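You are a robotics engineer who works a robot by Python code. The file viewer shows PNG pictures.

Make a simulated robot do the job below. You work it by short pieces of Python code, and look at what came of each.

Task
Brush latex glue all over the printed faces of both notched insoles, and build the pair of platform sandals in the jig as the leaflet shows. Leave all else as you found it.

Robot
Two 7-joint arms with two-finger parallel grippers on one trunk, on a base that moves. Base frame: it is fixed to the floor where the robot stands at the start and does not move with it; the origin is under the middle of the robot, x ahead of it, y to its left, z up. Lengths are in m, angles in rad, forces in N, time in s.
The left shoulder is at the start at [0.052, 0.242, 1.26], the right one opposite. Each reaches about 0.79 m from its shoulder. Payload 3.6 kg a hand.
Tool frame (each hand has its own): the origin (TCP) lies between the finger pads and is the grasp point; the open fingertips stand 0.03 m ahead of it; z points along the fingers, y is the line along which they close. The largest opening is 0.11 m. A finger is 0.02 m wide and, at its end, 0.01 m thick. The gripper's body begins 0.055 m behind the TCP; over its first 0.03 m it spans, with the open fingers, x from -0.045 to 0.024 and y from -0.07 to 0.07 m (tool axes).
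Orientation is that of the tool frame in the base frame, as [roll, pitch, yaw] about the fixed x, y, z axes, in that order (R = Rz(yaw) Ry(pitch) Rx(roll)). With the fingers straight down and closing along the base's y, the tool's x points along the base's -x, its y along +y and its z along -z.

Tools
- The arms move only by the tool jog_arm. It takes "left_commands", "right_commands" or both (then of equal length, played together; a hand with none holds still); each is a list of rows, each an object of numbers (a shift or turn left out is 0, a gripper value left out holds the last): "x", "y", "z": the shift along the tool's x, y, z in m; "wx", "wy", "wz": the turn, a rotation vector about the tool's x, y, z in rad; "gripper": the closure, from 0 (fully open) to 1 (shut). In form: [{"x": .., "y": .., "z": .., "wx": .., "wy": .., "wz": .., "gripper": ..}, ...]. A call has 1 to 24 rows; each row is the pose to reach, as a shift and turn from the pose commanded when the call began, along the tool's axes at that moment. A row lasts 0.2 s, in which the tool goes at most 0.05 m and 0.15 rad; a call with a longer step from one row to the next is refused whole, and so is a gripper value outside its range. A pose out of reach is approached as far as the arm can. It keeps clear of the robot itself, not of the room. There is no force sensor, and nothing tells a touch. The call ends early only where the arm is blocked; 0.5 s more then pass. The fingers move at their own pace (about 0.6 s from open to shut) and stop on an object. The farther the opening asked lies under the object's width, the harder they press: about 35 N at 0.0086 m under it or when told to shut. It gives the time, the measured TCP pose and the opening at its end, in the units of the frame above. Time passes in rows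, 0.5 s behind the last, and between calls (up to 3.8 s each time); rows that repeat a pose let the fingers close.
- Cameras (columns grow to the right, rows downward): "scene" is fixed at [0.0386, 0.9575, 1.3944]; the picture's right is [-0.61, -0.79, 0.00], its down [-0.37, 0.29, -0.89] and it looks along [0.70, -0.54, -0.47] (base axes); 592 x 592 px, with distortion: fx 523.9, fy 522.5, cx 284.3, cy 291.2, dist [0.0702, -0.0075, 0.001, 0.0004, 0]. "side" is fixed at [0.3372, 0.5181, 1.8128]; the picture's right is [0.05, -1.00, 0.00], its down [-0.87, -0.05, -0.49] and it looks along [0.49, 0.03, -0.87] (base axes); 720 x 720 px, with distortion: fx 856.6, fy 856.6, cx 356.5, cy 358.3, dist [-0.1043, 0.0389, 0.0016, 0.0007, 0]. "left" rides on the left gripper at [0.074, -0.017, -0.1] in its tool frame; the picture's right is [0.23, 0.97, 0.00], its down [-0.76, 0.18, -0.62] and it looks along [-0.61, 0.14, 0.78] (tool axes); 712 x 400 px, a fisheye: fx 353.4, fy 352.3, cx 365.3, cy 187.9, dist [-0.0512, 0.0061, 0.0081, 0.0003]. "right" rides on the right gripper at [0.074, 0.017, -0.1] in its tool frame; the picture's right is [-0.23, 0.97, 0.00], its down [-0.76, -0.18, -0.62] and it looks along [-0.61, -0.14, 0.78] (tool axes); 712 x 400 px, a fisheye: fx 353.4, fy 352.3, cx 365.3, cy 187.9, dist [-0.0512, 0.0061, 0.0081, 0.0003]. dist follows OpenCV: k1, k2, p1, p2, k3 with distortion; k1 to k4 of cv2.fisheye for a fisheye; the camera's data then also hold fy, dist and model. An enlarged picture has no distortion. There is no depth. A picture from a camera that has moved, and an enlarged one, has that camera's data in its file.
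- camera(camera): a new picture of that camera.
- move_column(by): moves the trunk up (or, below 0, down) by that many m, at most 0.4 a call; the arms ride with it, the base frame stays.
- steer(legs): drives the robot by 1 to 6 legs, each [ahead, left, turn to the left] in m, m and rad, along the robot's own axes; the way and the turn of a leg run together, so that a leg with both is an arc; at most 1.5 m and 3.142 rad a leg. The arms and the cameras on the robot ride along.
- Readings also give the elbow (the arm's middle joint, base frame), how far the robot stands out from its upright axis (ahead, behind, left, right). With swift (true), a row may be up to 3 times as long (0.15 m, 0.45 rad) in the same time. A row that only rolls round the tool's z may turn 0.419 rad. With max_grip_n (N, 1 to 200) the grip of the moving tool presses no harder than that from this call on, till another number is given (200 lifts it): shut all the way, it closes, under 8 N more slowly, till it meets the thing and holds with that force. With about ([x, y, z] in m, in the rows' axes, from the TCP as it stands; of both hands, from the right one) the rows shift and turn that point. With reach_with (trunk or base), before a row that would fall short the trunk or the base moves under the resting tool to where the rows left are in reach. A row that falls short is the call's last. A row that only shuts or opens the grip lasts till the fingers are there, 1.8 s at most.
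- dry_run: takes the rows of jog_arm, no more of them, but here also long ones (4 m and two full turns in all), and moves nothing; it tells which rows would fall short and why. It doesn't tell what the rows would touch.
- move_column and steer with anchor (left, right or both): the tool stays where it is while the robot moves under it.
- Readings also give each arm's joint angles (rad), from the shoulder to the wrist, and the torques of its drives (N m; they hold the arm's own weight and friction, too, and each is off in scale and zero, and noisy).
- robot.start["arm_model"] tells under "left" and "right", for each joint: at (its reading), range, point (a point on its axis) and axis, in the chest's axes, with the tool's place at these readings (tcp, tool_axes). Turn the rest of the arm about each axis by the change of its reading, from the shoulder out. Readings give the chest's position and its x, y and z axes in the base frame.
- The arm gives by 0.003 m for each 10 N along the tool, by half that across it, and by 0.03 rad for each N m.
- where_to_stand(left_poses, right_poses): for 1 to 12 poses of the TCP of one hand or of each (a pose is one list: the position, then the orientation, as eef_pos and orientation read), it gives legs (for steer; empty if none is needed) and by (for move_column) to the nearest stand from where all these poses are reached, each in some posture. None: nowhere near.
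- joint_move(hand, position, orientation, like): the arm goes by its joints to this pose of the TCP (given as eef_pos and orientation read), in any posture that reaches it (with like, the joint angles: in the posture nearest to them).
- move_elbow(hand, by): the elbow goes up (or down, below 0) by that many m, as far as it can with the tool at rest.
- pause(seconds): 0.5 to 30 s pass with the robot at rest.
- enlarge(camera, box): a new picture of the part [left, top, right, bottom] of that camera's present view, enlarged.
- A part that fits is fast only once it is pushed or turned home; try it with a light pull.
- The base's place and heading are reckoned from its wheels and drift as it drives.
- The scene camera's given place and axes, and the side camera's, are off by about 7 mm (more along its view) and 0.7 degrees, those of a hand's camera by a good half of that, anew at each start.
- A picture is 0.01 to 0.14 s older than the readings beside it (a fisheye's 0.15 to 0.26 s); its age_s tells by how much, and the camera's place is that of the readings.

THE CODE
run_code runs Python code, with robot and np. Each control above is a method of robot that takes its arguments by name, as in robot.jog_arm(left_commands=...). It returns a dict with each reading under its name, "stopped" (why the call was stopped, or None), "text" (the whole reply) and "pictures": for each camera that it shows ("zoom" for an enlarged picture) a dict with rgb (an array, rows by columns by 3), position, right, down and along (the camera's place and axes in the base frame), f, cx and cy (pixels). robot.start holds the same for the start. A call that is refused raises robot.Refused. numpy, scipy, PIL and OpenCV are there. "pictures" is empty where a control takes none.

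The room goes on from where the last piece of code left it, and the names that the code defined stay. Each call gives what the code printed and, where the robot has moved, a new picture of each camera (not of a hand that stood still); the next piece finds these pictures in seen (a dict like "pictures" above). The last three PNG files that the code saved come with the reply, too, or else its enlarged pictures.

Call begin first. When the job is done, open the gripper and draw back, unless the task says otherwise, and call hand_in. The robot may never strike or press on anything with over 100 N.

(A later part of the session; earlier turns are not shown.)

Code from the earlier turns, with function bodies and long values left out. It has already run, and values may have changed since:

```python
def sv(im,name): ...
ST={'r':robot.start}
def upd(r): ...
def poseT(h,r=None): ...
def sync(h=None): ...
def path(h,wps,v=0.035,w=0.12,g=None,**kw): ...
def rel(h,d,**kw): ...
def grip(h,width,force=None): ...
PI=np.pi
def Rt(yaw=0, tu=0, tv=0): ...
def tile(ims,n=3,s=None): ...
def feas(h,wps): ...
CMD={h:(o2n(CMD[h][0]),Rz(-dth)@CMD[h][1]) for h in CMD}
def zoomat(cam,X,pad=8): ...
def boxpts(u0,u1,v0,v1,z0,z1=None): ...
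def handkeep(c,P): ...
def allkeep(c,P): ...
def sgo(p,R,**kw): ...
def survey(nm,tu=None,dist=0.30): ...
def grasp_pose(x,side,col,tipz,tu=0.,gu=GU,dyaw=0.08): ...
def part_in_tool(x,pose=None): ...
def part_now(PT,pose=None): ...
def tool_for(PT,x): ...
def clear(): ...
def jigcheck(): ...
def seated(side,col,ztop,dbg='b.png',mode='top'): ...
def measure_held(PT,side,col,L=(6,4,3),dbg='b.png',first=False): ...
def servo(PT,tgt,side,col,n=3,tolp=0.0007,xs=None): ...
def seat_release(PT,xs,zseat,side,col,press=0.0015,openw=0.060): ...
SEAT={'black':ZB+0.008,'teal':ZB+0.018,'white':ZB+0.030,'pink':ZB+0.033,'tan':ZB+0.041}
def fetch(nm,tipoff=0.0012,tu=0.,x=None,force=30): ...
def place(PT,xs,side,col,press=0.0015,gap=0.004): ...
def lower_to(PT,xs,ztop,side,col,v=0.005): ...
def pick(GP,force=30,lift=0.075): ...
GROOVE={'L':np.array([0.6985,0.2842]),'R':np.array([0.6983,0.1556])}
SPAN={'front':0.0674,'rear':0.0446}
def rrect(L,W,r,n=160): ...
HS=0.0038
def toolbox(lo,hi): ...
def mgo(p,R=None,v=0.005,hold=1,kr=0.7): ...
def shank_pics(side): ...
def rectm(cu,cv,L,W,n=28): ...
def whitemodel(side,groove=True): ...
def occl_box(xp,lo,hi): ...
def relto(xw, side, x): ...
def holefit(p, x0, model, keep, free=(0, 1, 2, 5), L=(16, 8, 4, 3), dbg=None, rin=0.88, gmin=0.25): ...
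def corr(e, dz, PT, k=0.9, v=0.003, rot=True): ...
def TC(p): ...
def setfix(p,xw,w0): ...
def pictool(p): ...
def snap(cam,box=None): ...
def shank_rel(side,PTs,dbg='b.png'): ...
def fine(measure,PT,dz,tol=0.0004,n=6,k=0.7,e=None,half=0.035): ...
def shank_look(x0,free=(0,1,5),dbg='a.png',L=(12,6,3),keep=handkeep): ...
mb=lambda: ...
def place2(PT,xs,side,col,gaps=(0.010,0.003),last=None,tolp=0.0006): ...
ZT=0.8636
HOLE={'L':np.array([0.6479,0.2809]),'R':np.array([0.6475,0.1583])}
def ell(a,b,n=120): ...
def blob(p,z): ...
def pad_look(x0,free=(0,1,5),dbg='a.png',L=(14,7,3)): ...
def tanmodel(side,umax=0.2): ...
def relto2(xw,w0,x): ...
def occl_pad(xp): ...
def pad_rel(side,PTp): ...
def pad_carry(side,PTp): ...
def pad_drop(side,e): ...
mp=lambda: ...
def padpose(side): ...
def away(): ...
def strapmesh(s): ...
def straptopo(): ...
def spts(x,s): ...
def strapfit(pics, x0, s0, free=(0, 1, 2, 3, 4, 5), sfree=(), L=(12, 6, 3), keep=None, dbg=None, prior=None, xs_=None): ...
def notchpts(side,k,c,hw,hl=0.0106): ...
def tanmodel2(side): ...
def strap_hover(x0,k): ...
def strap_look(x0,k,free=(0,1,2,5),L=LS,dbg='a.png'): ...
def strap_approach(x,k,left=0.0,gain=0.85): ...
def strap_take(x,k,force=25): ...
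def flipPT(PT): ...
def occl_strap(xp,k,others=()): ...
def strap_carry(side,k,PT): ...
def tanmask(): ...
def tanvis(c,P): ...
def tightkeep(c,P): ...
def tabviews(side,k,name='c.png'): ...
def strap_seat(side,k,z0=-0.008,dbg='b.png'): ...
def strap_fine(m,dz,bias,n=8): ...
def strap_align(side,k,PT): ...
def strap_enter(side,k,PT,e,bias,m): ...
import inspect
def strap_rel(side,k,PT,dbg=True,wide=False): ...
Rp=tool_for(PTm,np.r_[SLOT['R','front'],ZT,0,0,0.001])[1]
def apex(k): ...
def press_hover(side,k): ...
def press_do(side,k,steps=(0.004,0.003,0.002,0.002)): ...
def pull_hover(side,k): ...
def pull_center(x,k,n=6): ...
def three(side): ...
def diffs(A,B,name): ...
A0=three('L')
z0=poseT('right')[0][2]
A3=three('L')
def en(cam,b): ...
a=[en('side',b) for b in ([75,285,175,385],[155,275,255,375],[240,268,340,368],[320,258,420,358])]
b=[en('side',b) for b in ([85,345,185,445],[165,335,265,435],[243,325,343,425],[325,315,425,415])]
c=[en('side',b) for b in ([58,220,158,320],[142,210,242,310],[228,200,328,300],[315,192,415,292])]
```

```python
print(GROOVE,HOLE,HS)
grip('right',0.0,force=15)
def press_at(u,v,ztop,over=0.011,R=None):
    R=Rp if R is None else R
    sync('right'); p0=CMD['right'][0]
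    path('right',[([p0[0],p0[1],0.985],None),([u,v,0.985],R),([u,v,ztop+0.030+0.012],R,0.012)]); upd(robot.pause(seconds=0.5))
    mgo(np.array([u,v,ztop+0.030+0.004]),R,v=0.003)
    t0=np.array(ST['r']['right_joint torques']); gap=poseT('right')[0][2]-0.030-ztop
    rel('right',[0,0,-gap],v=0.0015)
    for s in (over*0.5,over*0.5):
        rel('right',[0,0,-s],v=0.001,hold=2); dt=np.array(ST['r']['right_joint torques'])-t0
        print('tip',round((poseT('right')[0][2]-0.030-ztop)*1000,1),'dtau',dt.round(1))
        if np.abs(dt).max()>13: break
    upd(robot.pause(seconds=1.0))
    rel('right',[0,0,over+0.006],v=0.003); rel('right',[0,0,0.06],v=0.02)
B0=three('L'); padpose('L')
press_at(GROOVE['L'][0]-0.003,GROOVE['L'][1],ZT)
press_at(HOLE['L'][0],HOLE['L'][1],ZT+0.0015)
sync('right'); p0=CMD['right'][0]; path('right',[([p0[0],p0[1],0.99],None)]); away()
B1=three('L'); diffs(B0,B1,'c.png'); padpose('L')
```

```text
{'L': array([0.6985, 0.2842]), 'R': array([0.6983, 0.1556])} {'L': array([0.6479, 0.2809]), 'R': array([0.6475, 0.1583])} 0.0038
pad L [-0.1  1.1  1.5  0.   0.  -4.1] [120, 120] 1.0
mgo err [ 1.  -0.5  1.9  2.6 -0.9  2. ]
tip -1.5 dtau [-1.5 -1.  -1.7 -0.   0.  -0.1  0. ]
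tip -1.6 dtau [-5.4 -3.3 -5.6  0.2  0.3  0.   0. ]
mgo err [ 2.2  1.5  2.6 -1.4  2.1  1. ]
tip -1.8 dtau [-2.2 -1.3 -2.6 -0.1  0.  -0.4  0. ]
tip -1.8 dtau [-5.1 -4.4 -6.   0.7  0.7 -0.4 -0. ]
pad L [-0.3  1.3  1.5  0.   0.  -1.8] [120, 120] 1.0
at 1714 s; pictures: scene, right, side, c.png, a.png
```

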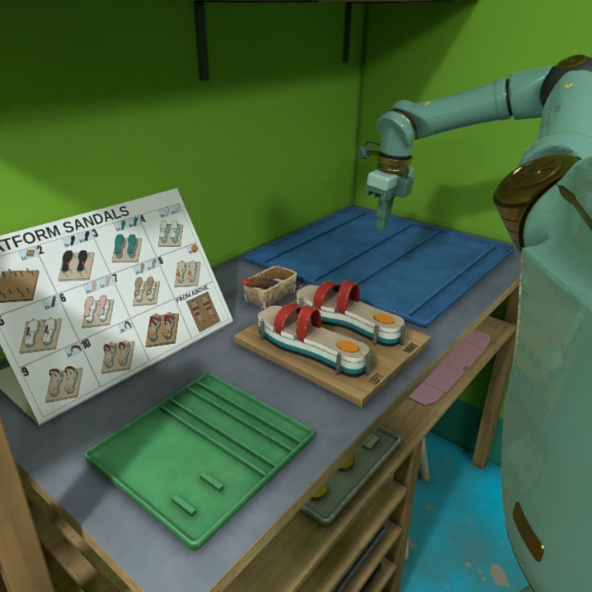

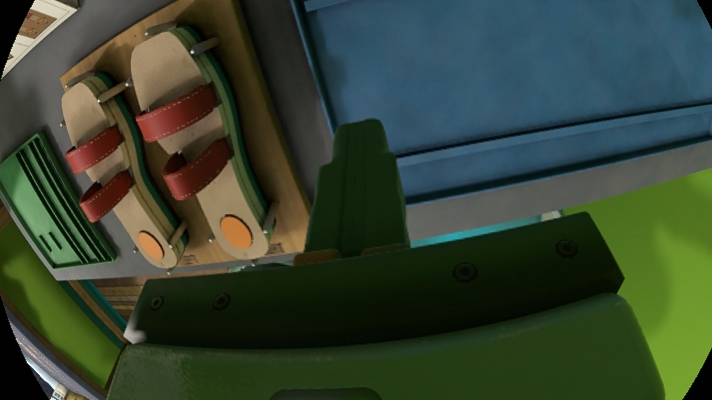

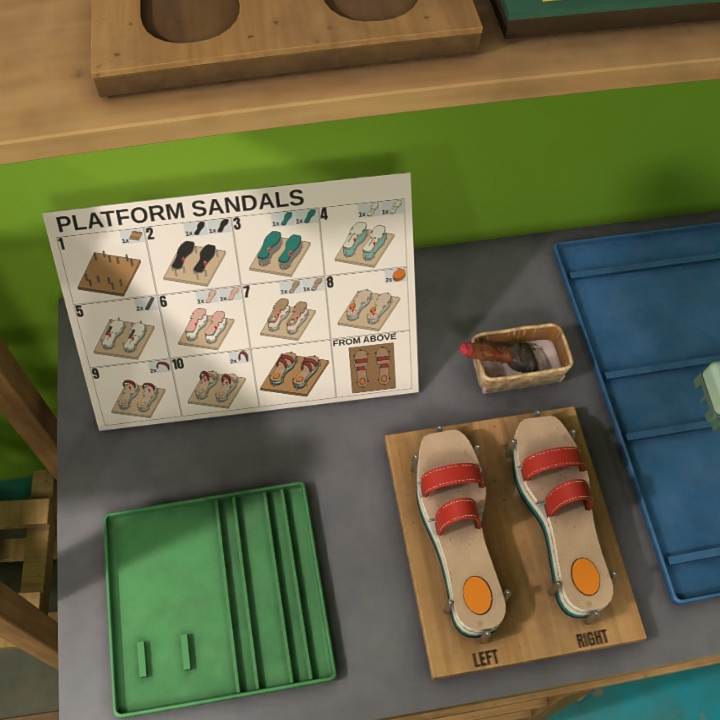

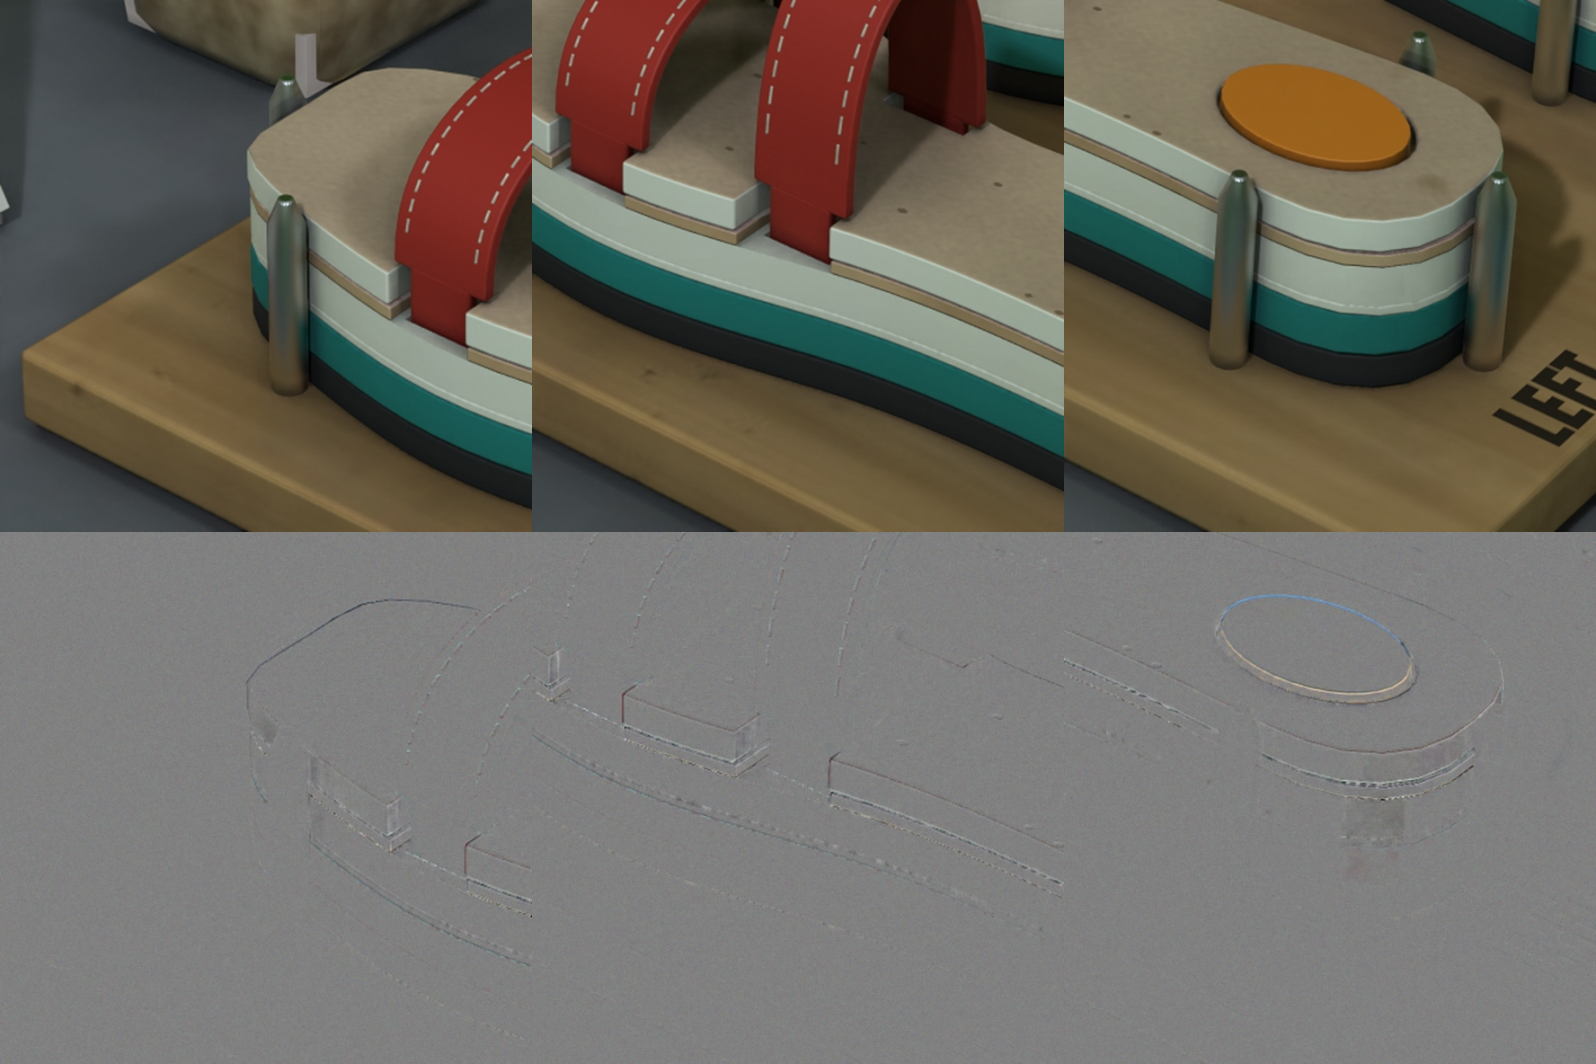

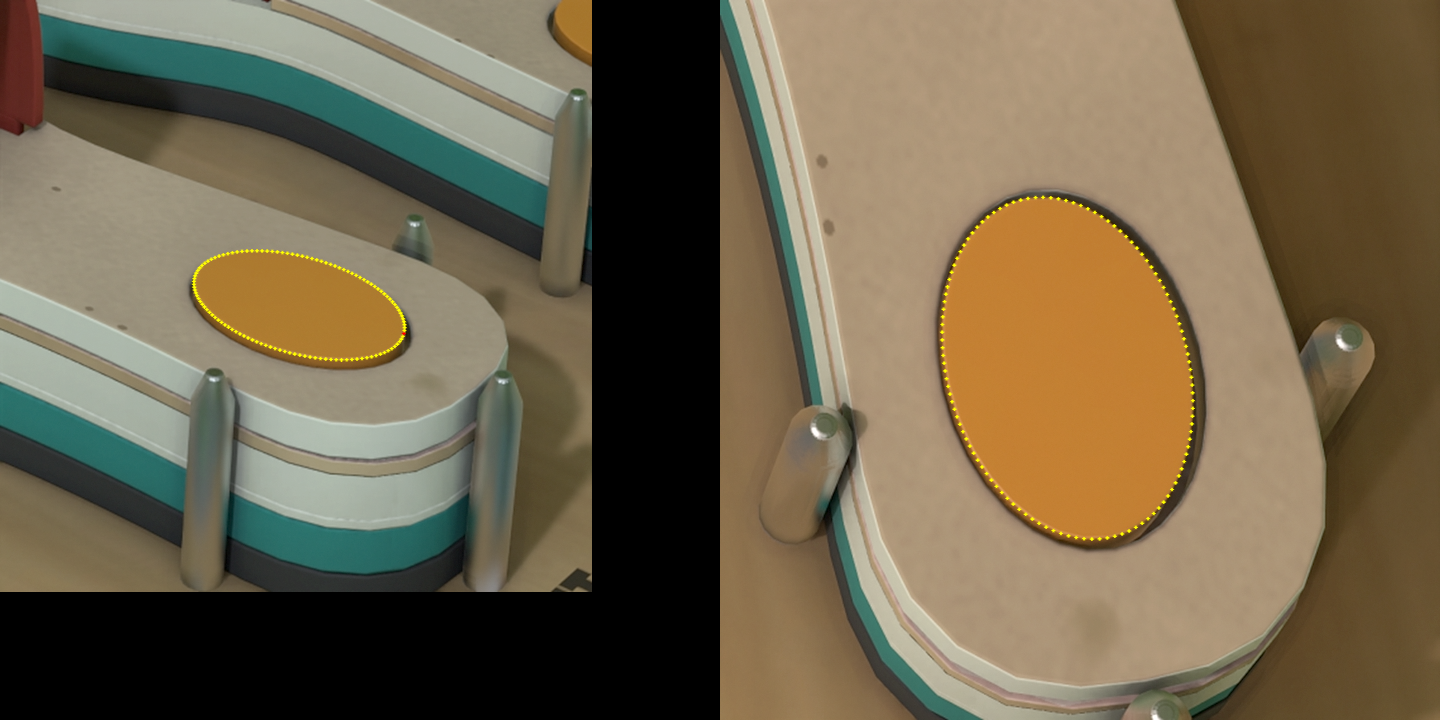

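```python
B0=three('R'); padpose('R')
press_at(GROOVE['R'][0]-0.003,GROOVE['R'][1],ZT,over=0.012)
press_at(HOLE['R'][0],HOLE['R'][1],ZT+0.0015,over=0.012)
sync('right'); p0=CMD['right'][0]; path('right',[([p0[0],p0[1],0.99],None)]); away()
B1=three('R'); diffs(B0,B1,'c.png'); padpose('R')
```

```text
pad R [-0.7 -0.   1.4  0.   0.   6.3] [120, 120] 0.98
mgo err [-1.1  0.2 -0.2 -2.4  2.1 -3. ]
tip -2.0 dtau [-1.6 -2.2 -2.1  1.1  0.4 -0.1  0. ]
tip -2.1 dtau [-2.6 -3.9 -4.8  0.5  0.2 -0.4  0. ]
mgo err [-0.  -0.6  1.8  3.8  0.1  5.9]
tip 0.1 dtau [-1.5 -2.5 -2.8  0.2  0.2 -0.3  0. ]
!! off [-0.0014 -0.0012  0.0146] 0.01031335727790933 clock: 1736.1
left_eef_pos: [-0.139, 0.909, 1.0697]
left_orientation: [3.14, 0.294, -1.84]
left_gripper_width: 0.1099
left_joint angles: [0.581, 2.463, -0.703, 2.33, 2.225, -0.869, 0.728]
left_joint torques: [2.66, 8.04, 3.93, -3.45, 0.08, 0.2, 0.07]
left_elbow: [-0.2854, 0.6422, 1.39]
right_eef_pos: [0.6062, 0.2873, 0.8951]
right_orientation: [3.141, -0.006, 0.249]
right_gripper_width: 0.0
right_joint angles: [1.114, 2.115, -1.578, 2.337, -2.039, 1.129, 0.705]
right_joint torques: [-4.49, 3.28, -2.02, 0.19, -0.07, 0.14, -0.06]
right_elbow: [0.5078, 0.0721, 1.2478]
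right joints allow a turn ab
Traceback (most recent call last):
  File "code190", line 11, in press_at
    rel('right',[0,0,-s],v=0.001,hold=2); dt=np.array(ST['r']['right_joint torques'])-t0
    ~~~^^^^^^^^^^^^^^^^^^^^^^^^^^^^^^^^^
  File "code9", line 55, in rel
    def rel(h,d,**kw): return go(h,CMD[h][0]+np.array(d,float),None,**kw)
                              ~~^^^^^^^^^^^^^^^^^^^^^^^^^^^^^^^^^^^^^^^^^
  File "code9", line 48, in go
    return play(h,ps,g,**kw)
  File "code9", line 42, in play
    print('!! off',pm-ch[-1][0],ea,r['text'][:600]); sync(h); raise RuntimeError('move fell short')
                                                              ^^^^^^^^^^^^^^^^^^^^^^^^^^^^^^^^^^^^^
RuntimeError: move fell short
at 1736 s; pictures: scene, right, side, b.png
```

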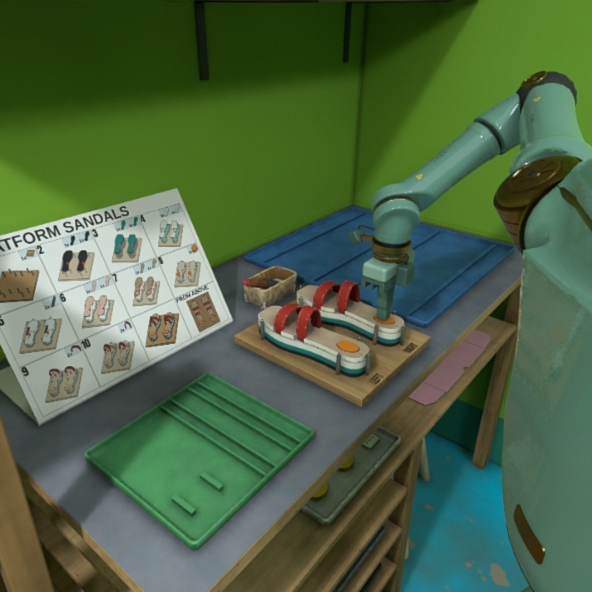

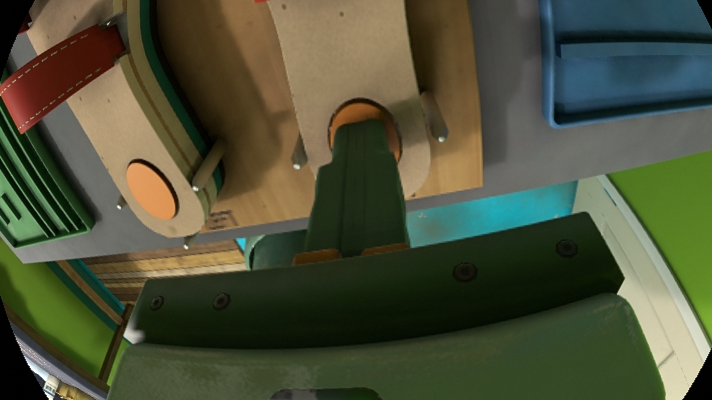

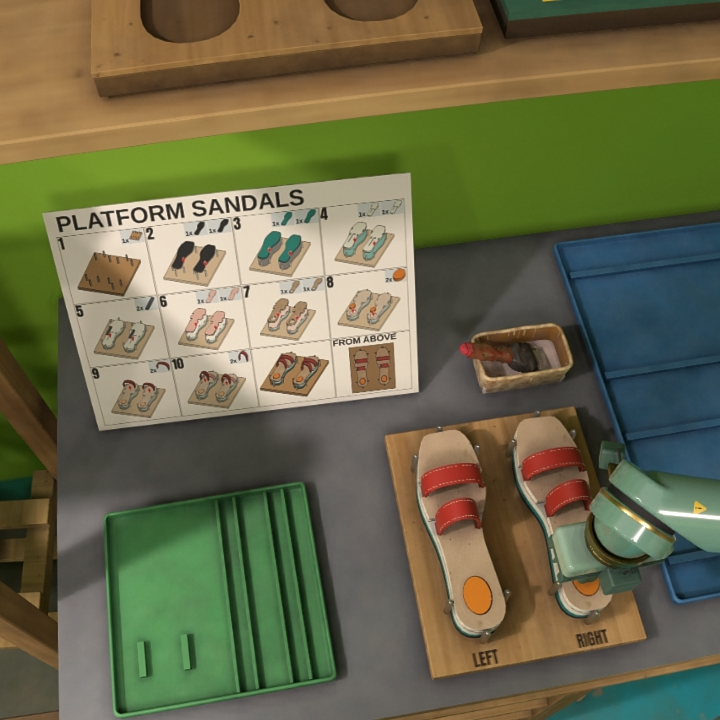

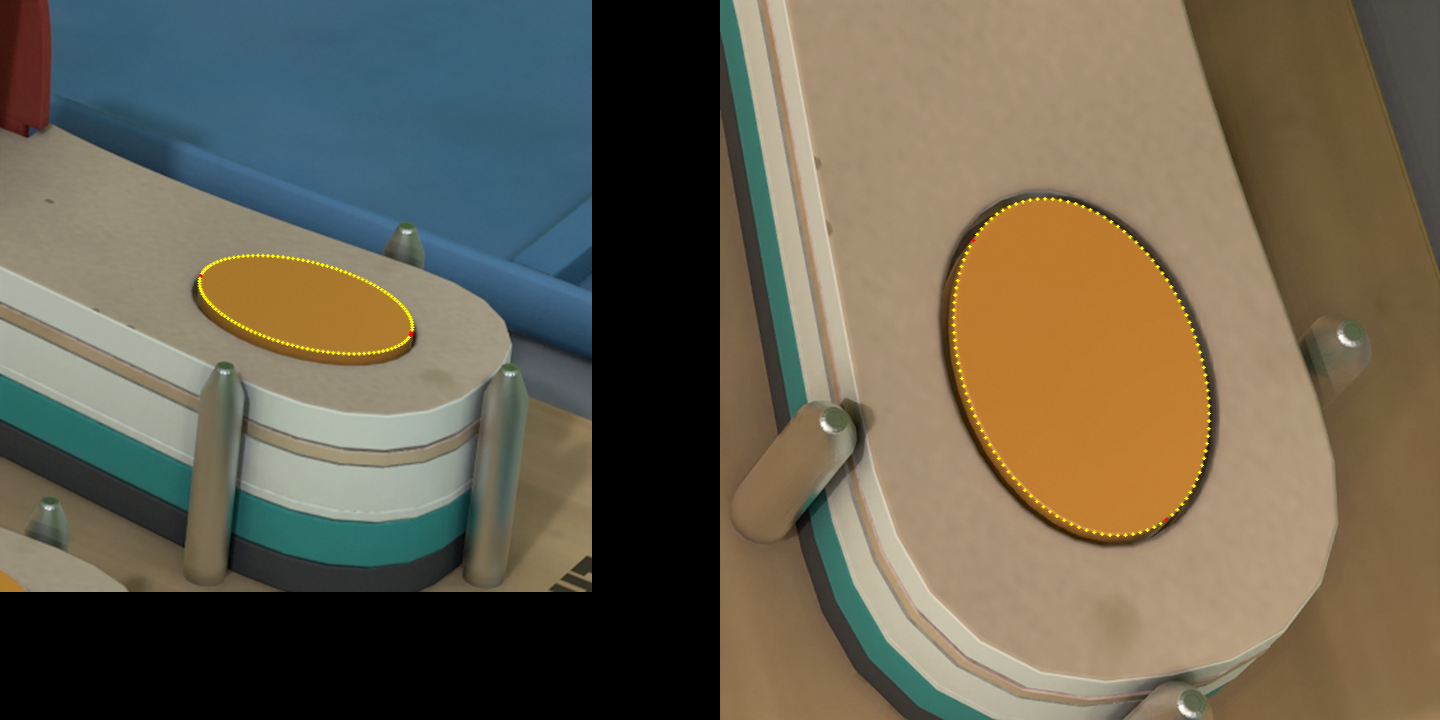

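```python
r=robot.jog_arm(right_commands=[{'z':-0.004*(i+1)} for i in range(10)]+[{'z':-0.04}]); upd(r); print(r['stopped'],poseT('right')[0])
upd(robot.pause(seconds=0.5)); sync('right'); rel('right',[0,0,0.06],v=0.02); print(poseT('right')[0]); away()
B1=three('R'); diffs(B0,B1,'c.png'); padpose('R')
```

```text
None [0.6461 0.1577 0.9215]
[0.648 0.157 0.981]
pad R [-1.1  0.2  1.4  0.   0.   3.2] [120, 120] 0.98
at 1742 s; pictures: scene, right, side, c.png, b.png
```

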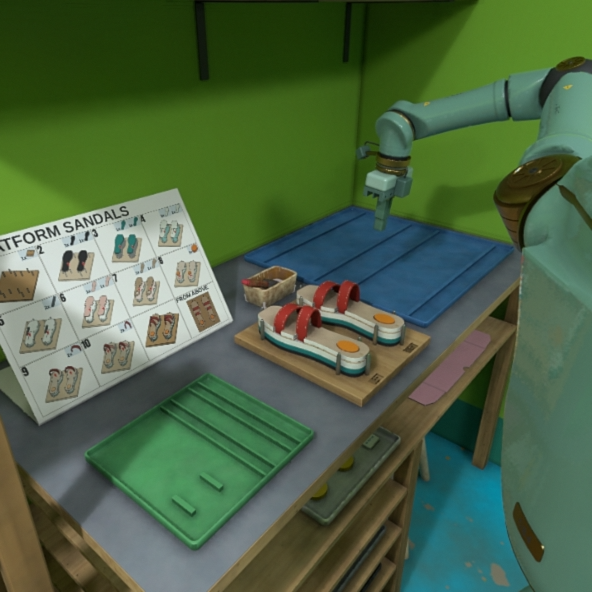

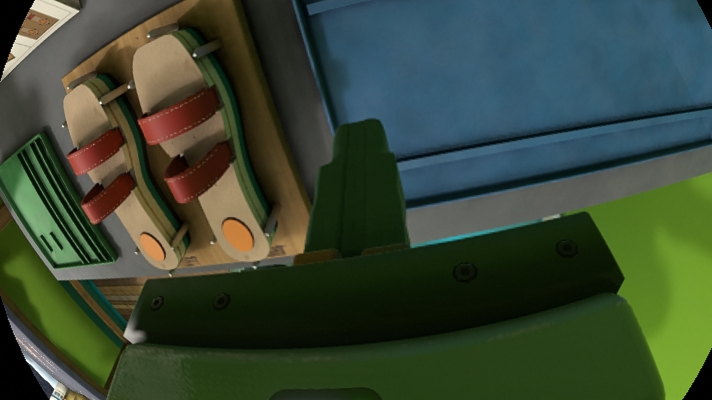

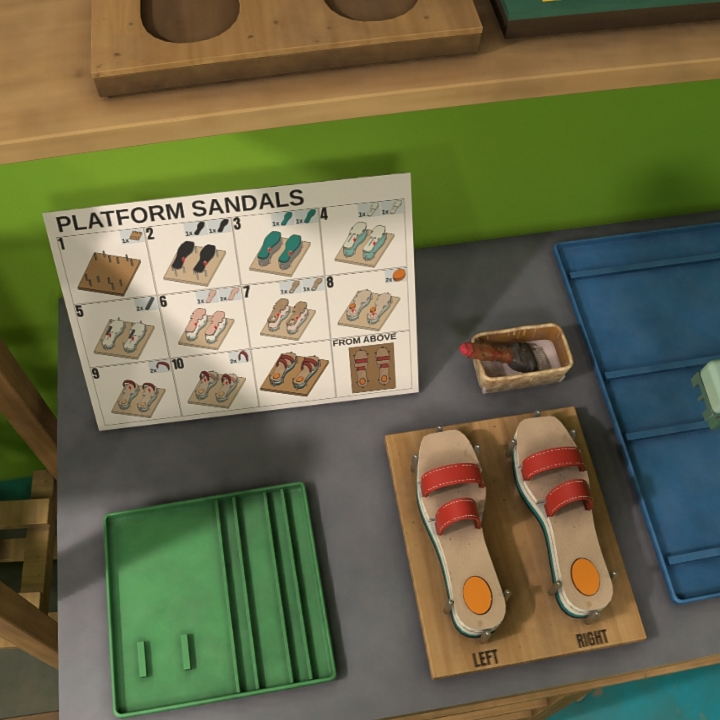

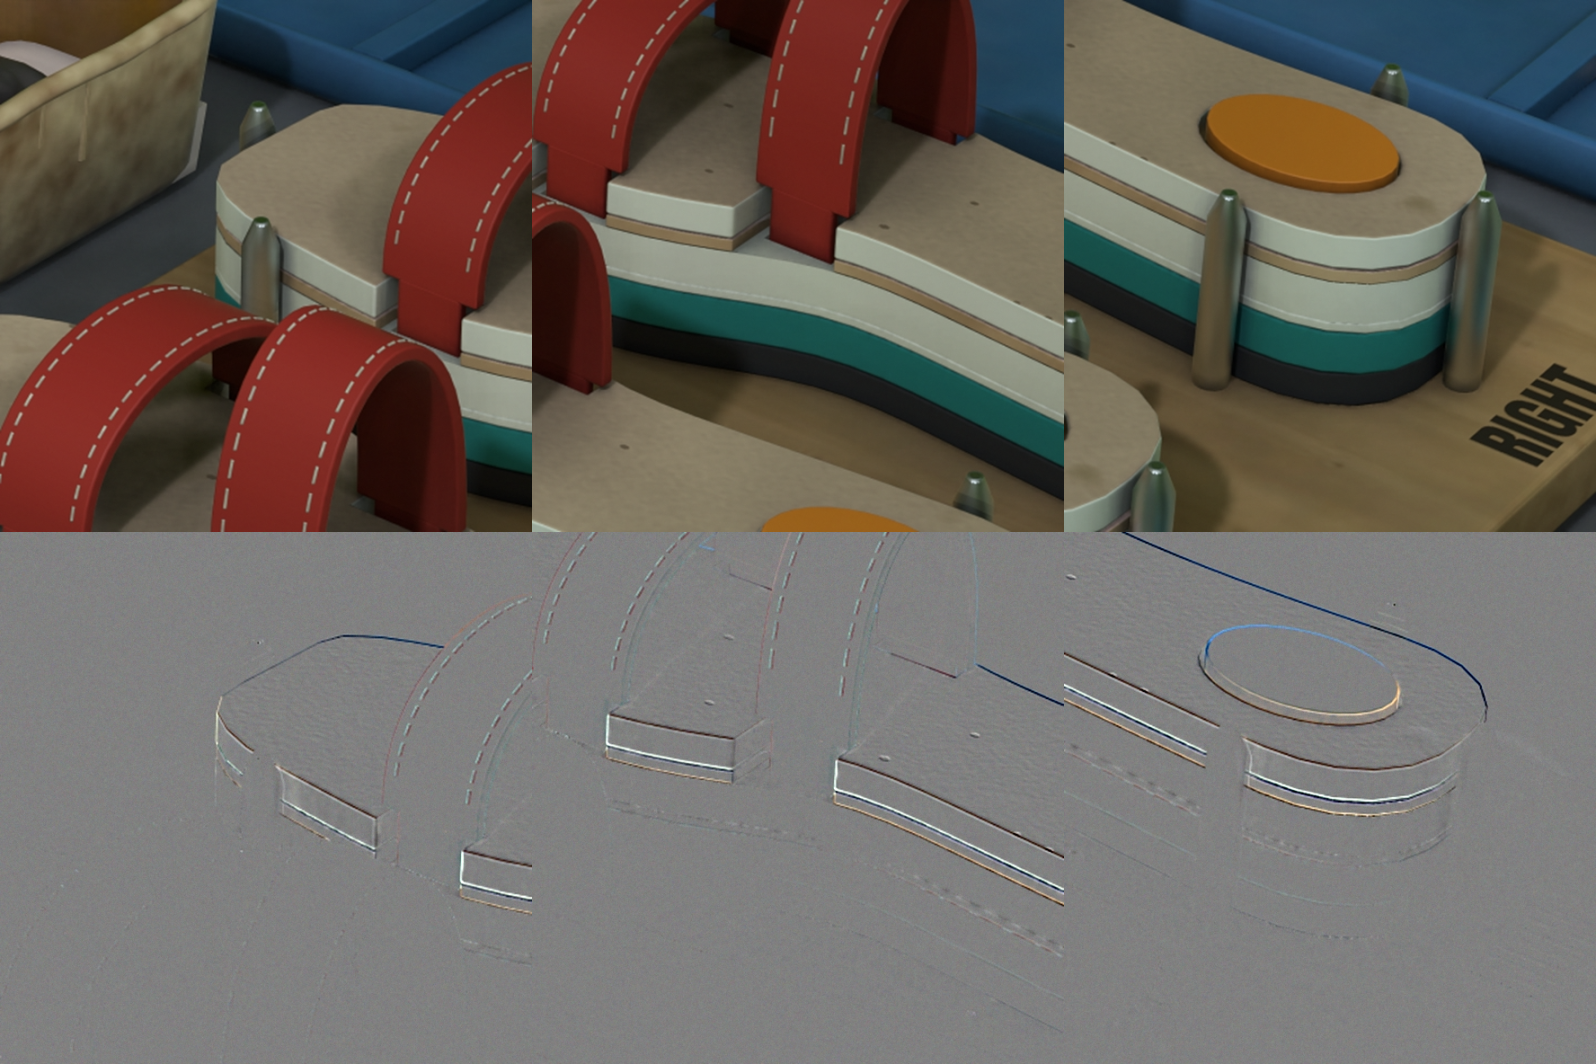

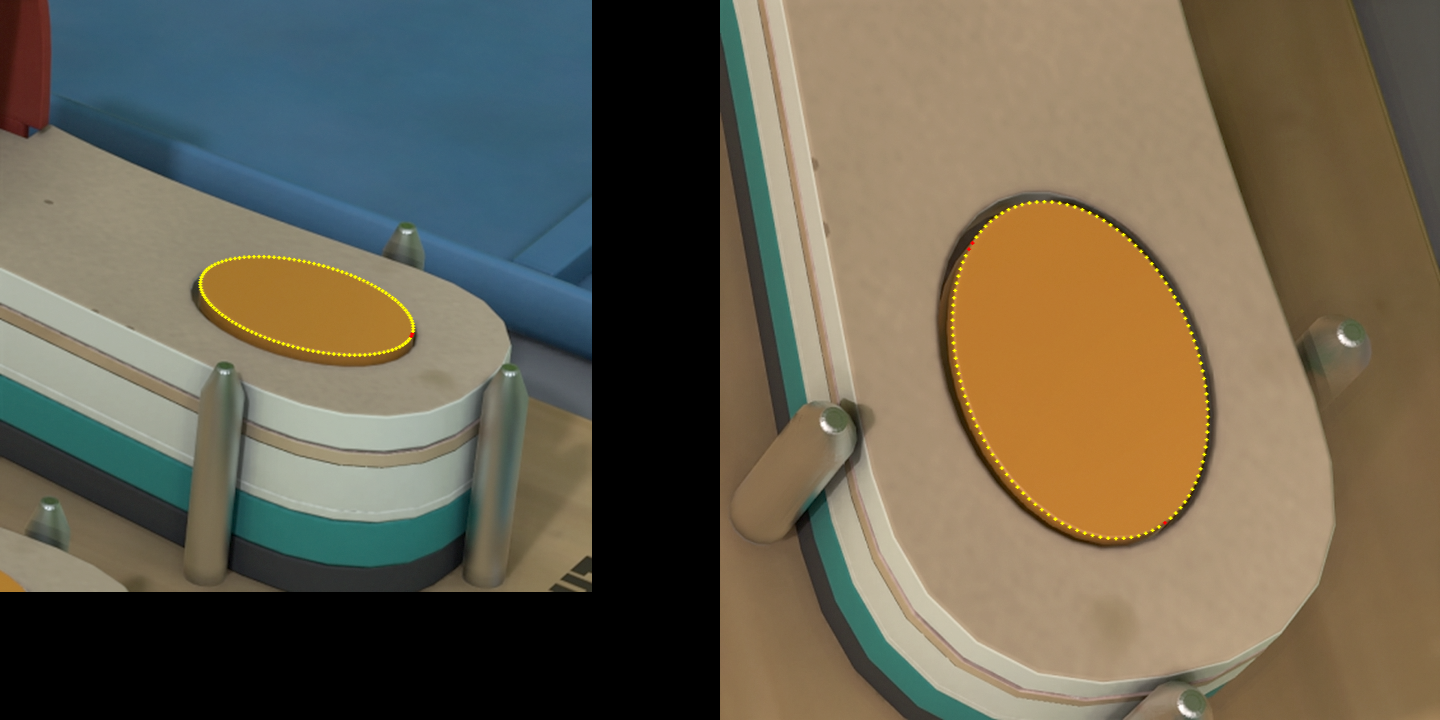

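```python
grip('right',0.11); sync('right')
if feas('right',[([0.66,-0.02,1.08],Rt(PI,0.1,0))]): sgo([0.66,-0.02,1.08],Rt(PI,0.1,0))
upd(robot.pause(seconds=2))
for s_,k_ in (('R','front'),('R','rear'),('L','front'),('L','rear')): strap_seat(s_,k_)
for s_ in 'LR':
    try: print(s_,seated(s_,'tan',SEAT['tan']))
    except Exception as ex: print('seated:',repr(ex)); 
now={c:robot.camera(camera=c)['pictures'][c]['rgb'] for c in ('scene','side')}
st=robot.start['pictures']
sv(tile([st['scene']['rgb'],now['scene']],2),'d.png'); sv(tile([st['side']['rgb'],now['side']],2),'e.png')
BX=boxpts(0.59,0.87,0.10,0.34,0.83,0.90)
sv(tile([zoomat('scene',BX)['rgb'],zoomat('side',BX)['rgb']],2),'f.png')
print(ST['r']['right_gripper_width'],ST['r']['left_gripper_width'])
```

```text
seat R front [-0.3  0.1 -8.4 -0.4  8.   4.5] [67, 76] 0.83 [0.13 0.1  0.12 3.91 2.71 1.89]
seat R rear [ 0.  -0.  -8.8 -2.  -1.5 -4.5] [64, 60] 0.81 [0.12 0.14 0.12 3.04 2.03 2.54]
seat L front [-0.5  0.2 -8.4 -0.4 10.4 -0.3] [67, 78] 0.8 [0.16 0.15 0.14 7.69 3.35 1.96]
seat L rear [-0.2  0.1 -8.6 -4.4  1.7  4.4] [63, 66] 0.68 [0.15 0.14 0.14 3.81 2.61 2.54]
seated L tan error mm/mrad [ 0.6  0.2 -0.8 10.8 -0.1  1.3] {'n': [145, 161], 'inl': 0.93, 'med': 0.25, 'sd': array([0.09, 0.06, 0.1 , 2.38, 1.12, 0.86, 0.  ])}
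L [ 0.7288  0.2815  0.8634  0.0108 -0.0001  0.0013  0.008 ]
seated R tan error mm/mrad [-0.2 -0.1 -0.8  8.9  0.7  0. ] {'n': [144, 161], 'inl': 0.94, 'med': 0.24, 'sd': array([0.1 , 0.07, 0.1 , 2.19, 1.01, 0.96, 0.  ])}
R [0.728  0.1586 0.8634 0.0089 0.0007 0.     0.008 ]
0.1101 0.1099
at 1746 s; pictures: scene, right, side, d.png, e.png, f.png
```

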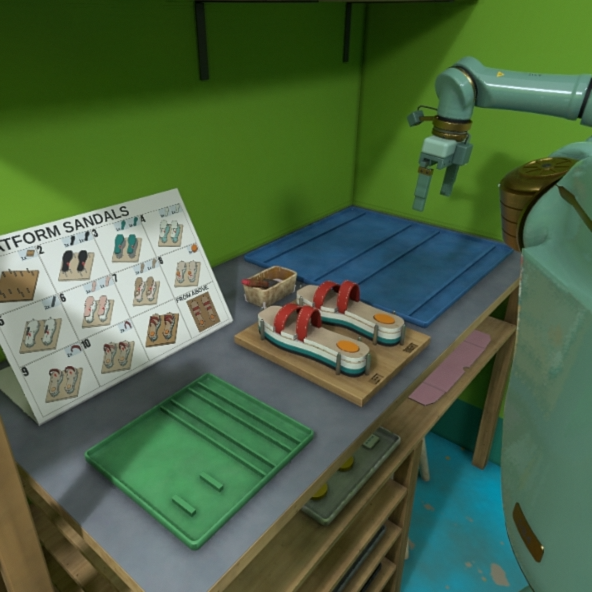

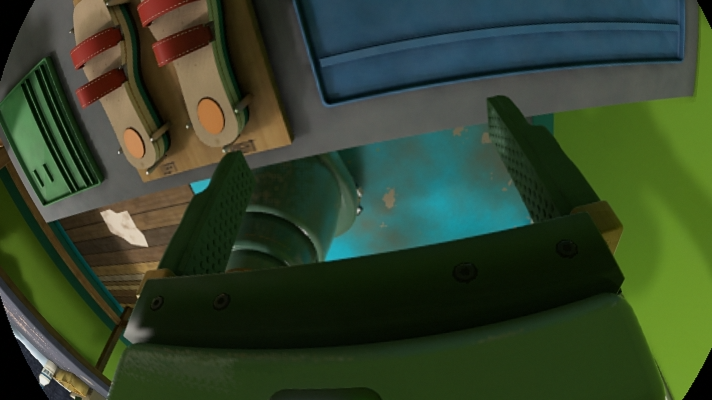

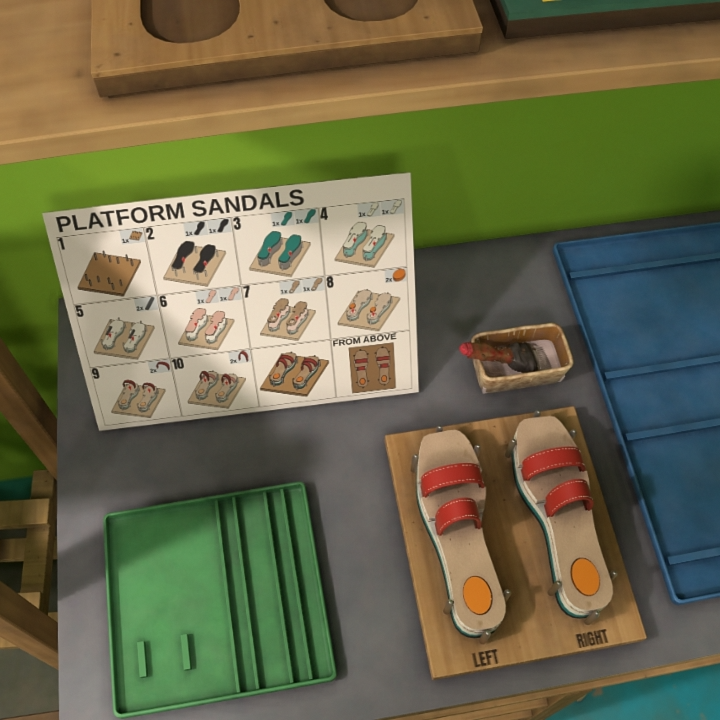

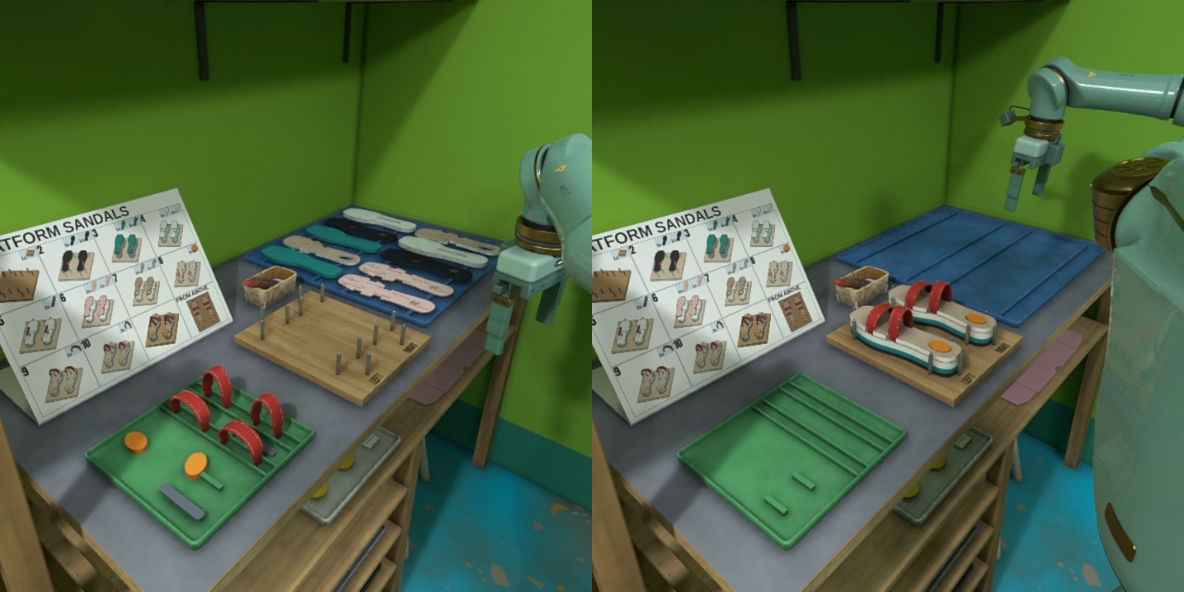

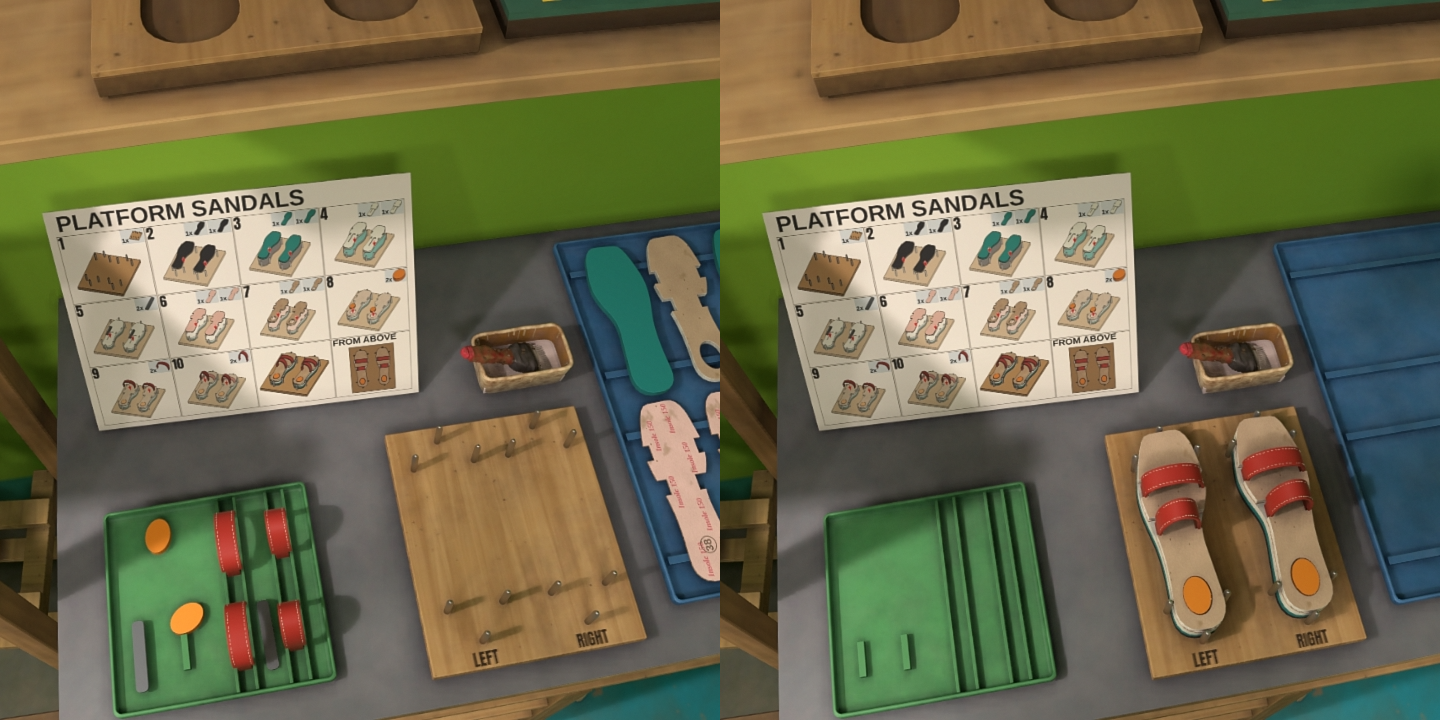

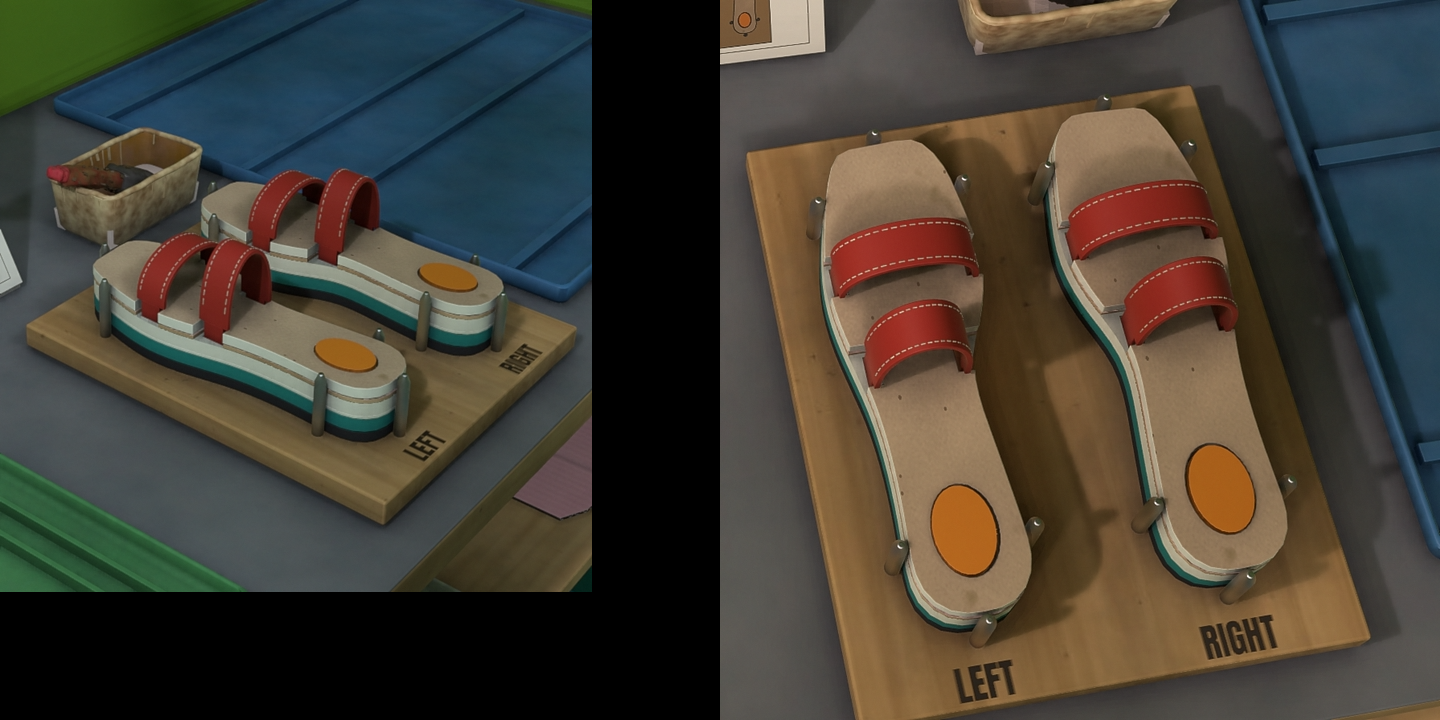

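Request:
hand_in()

```text
Handed in.
```

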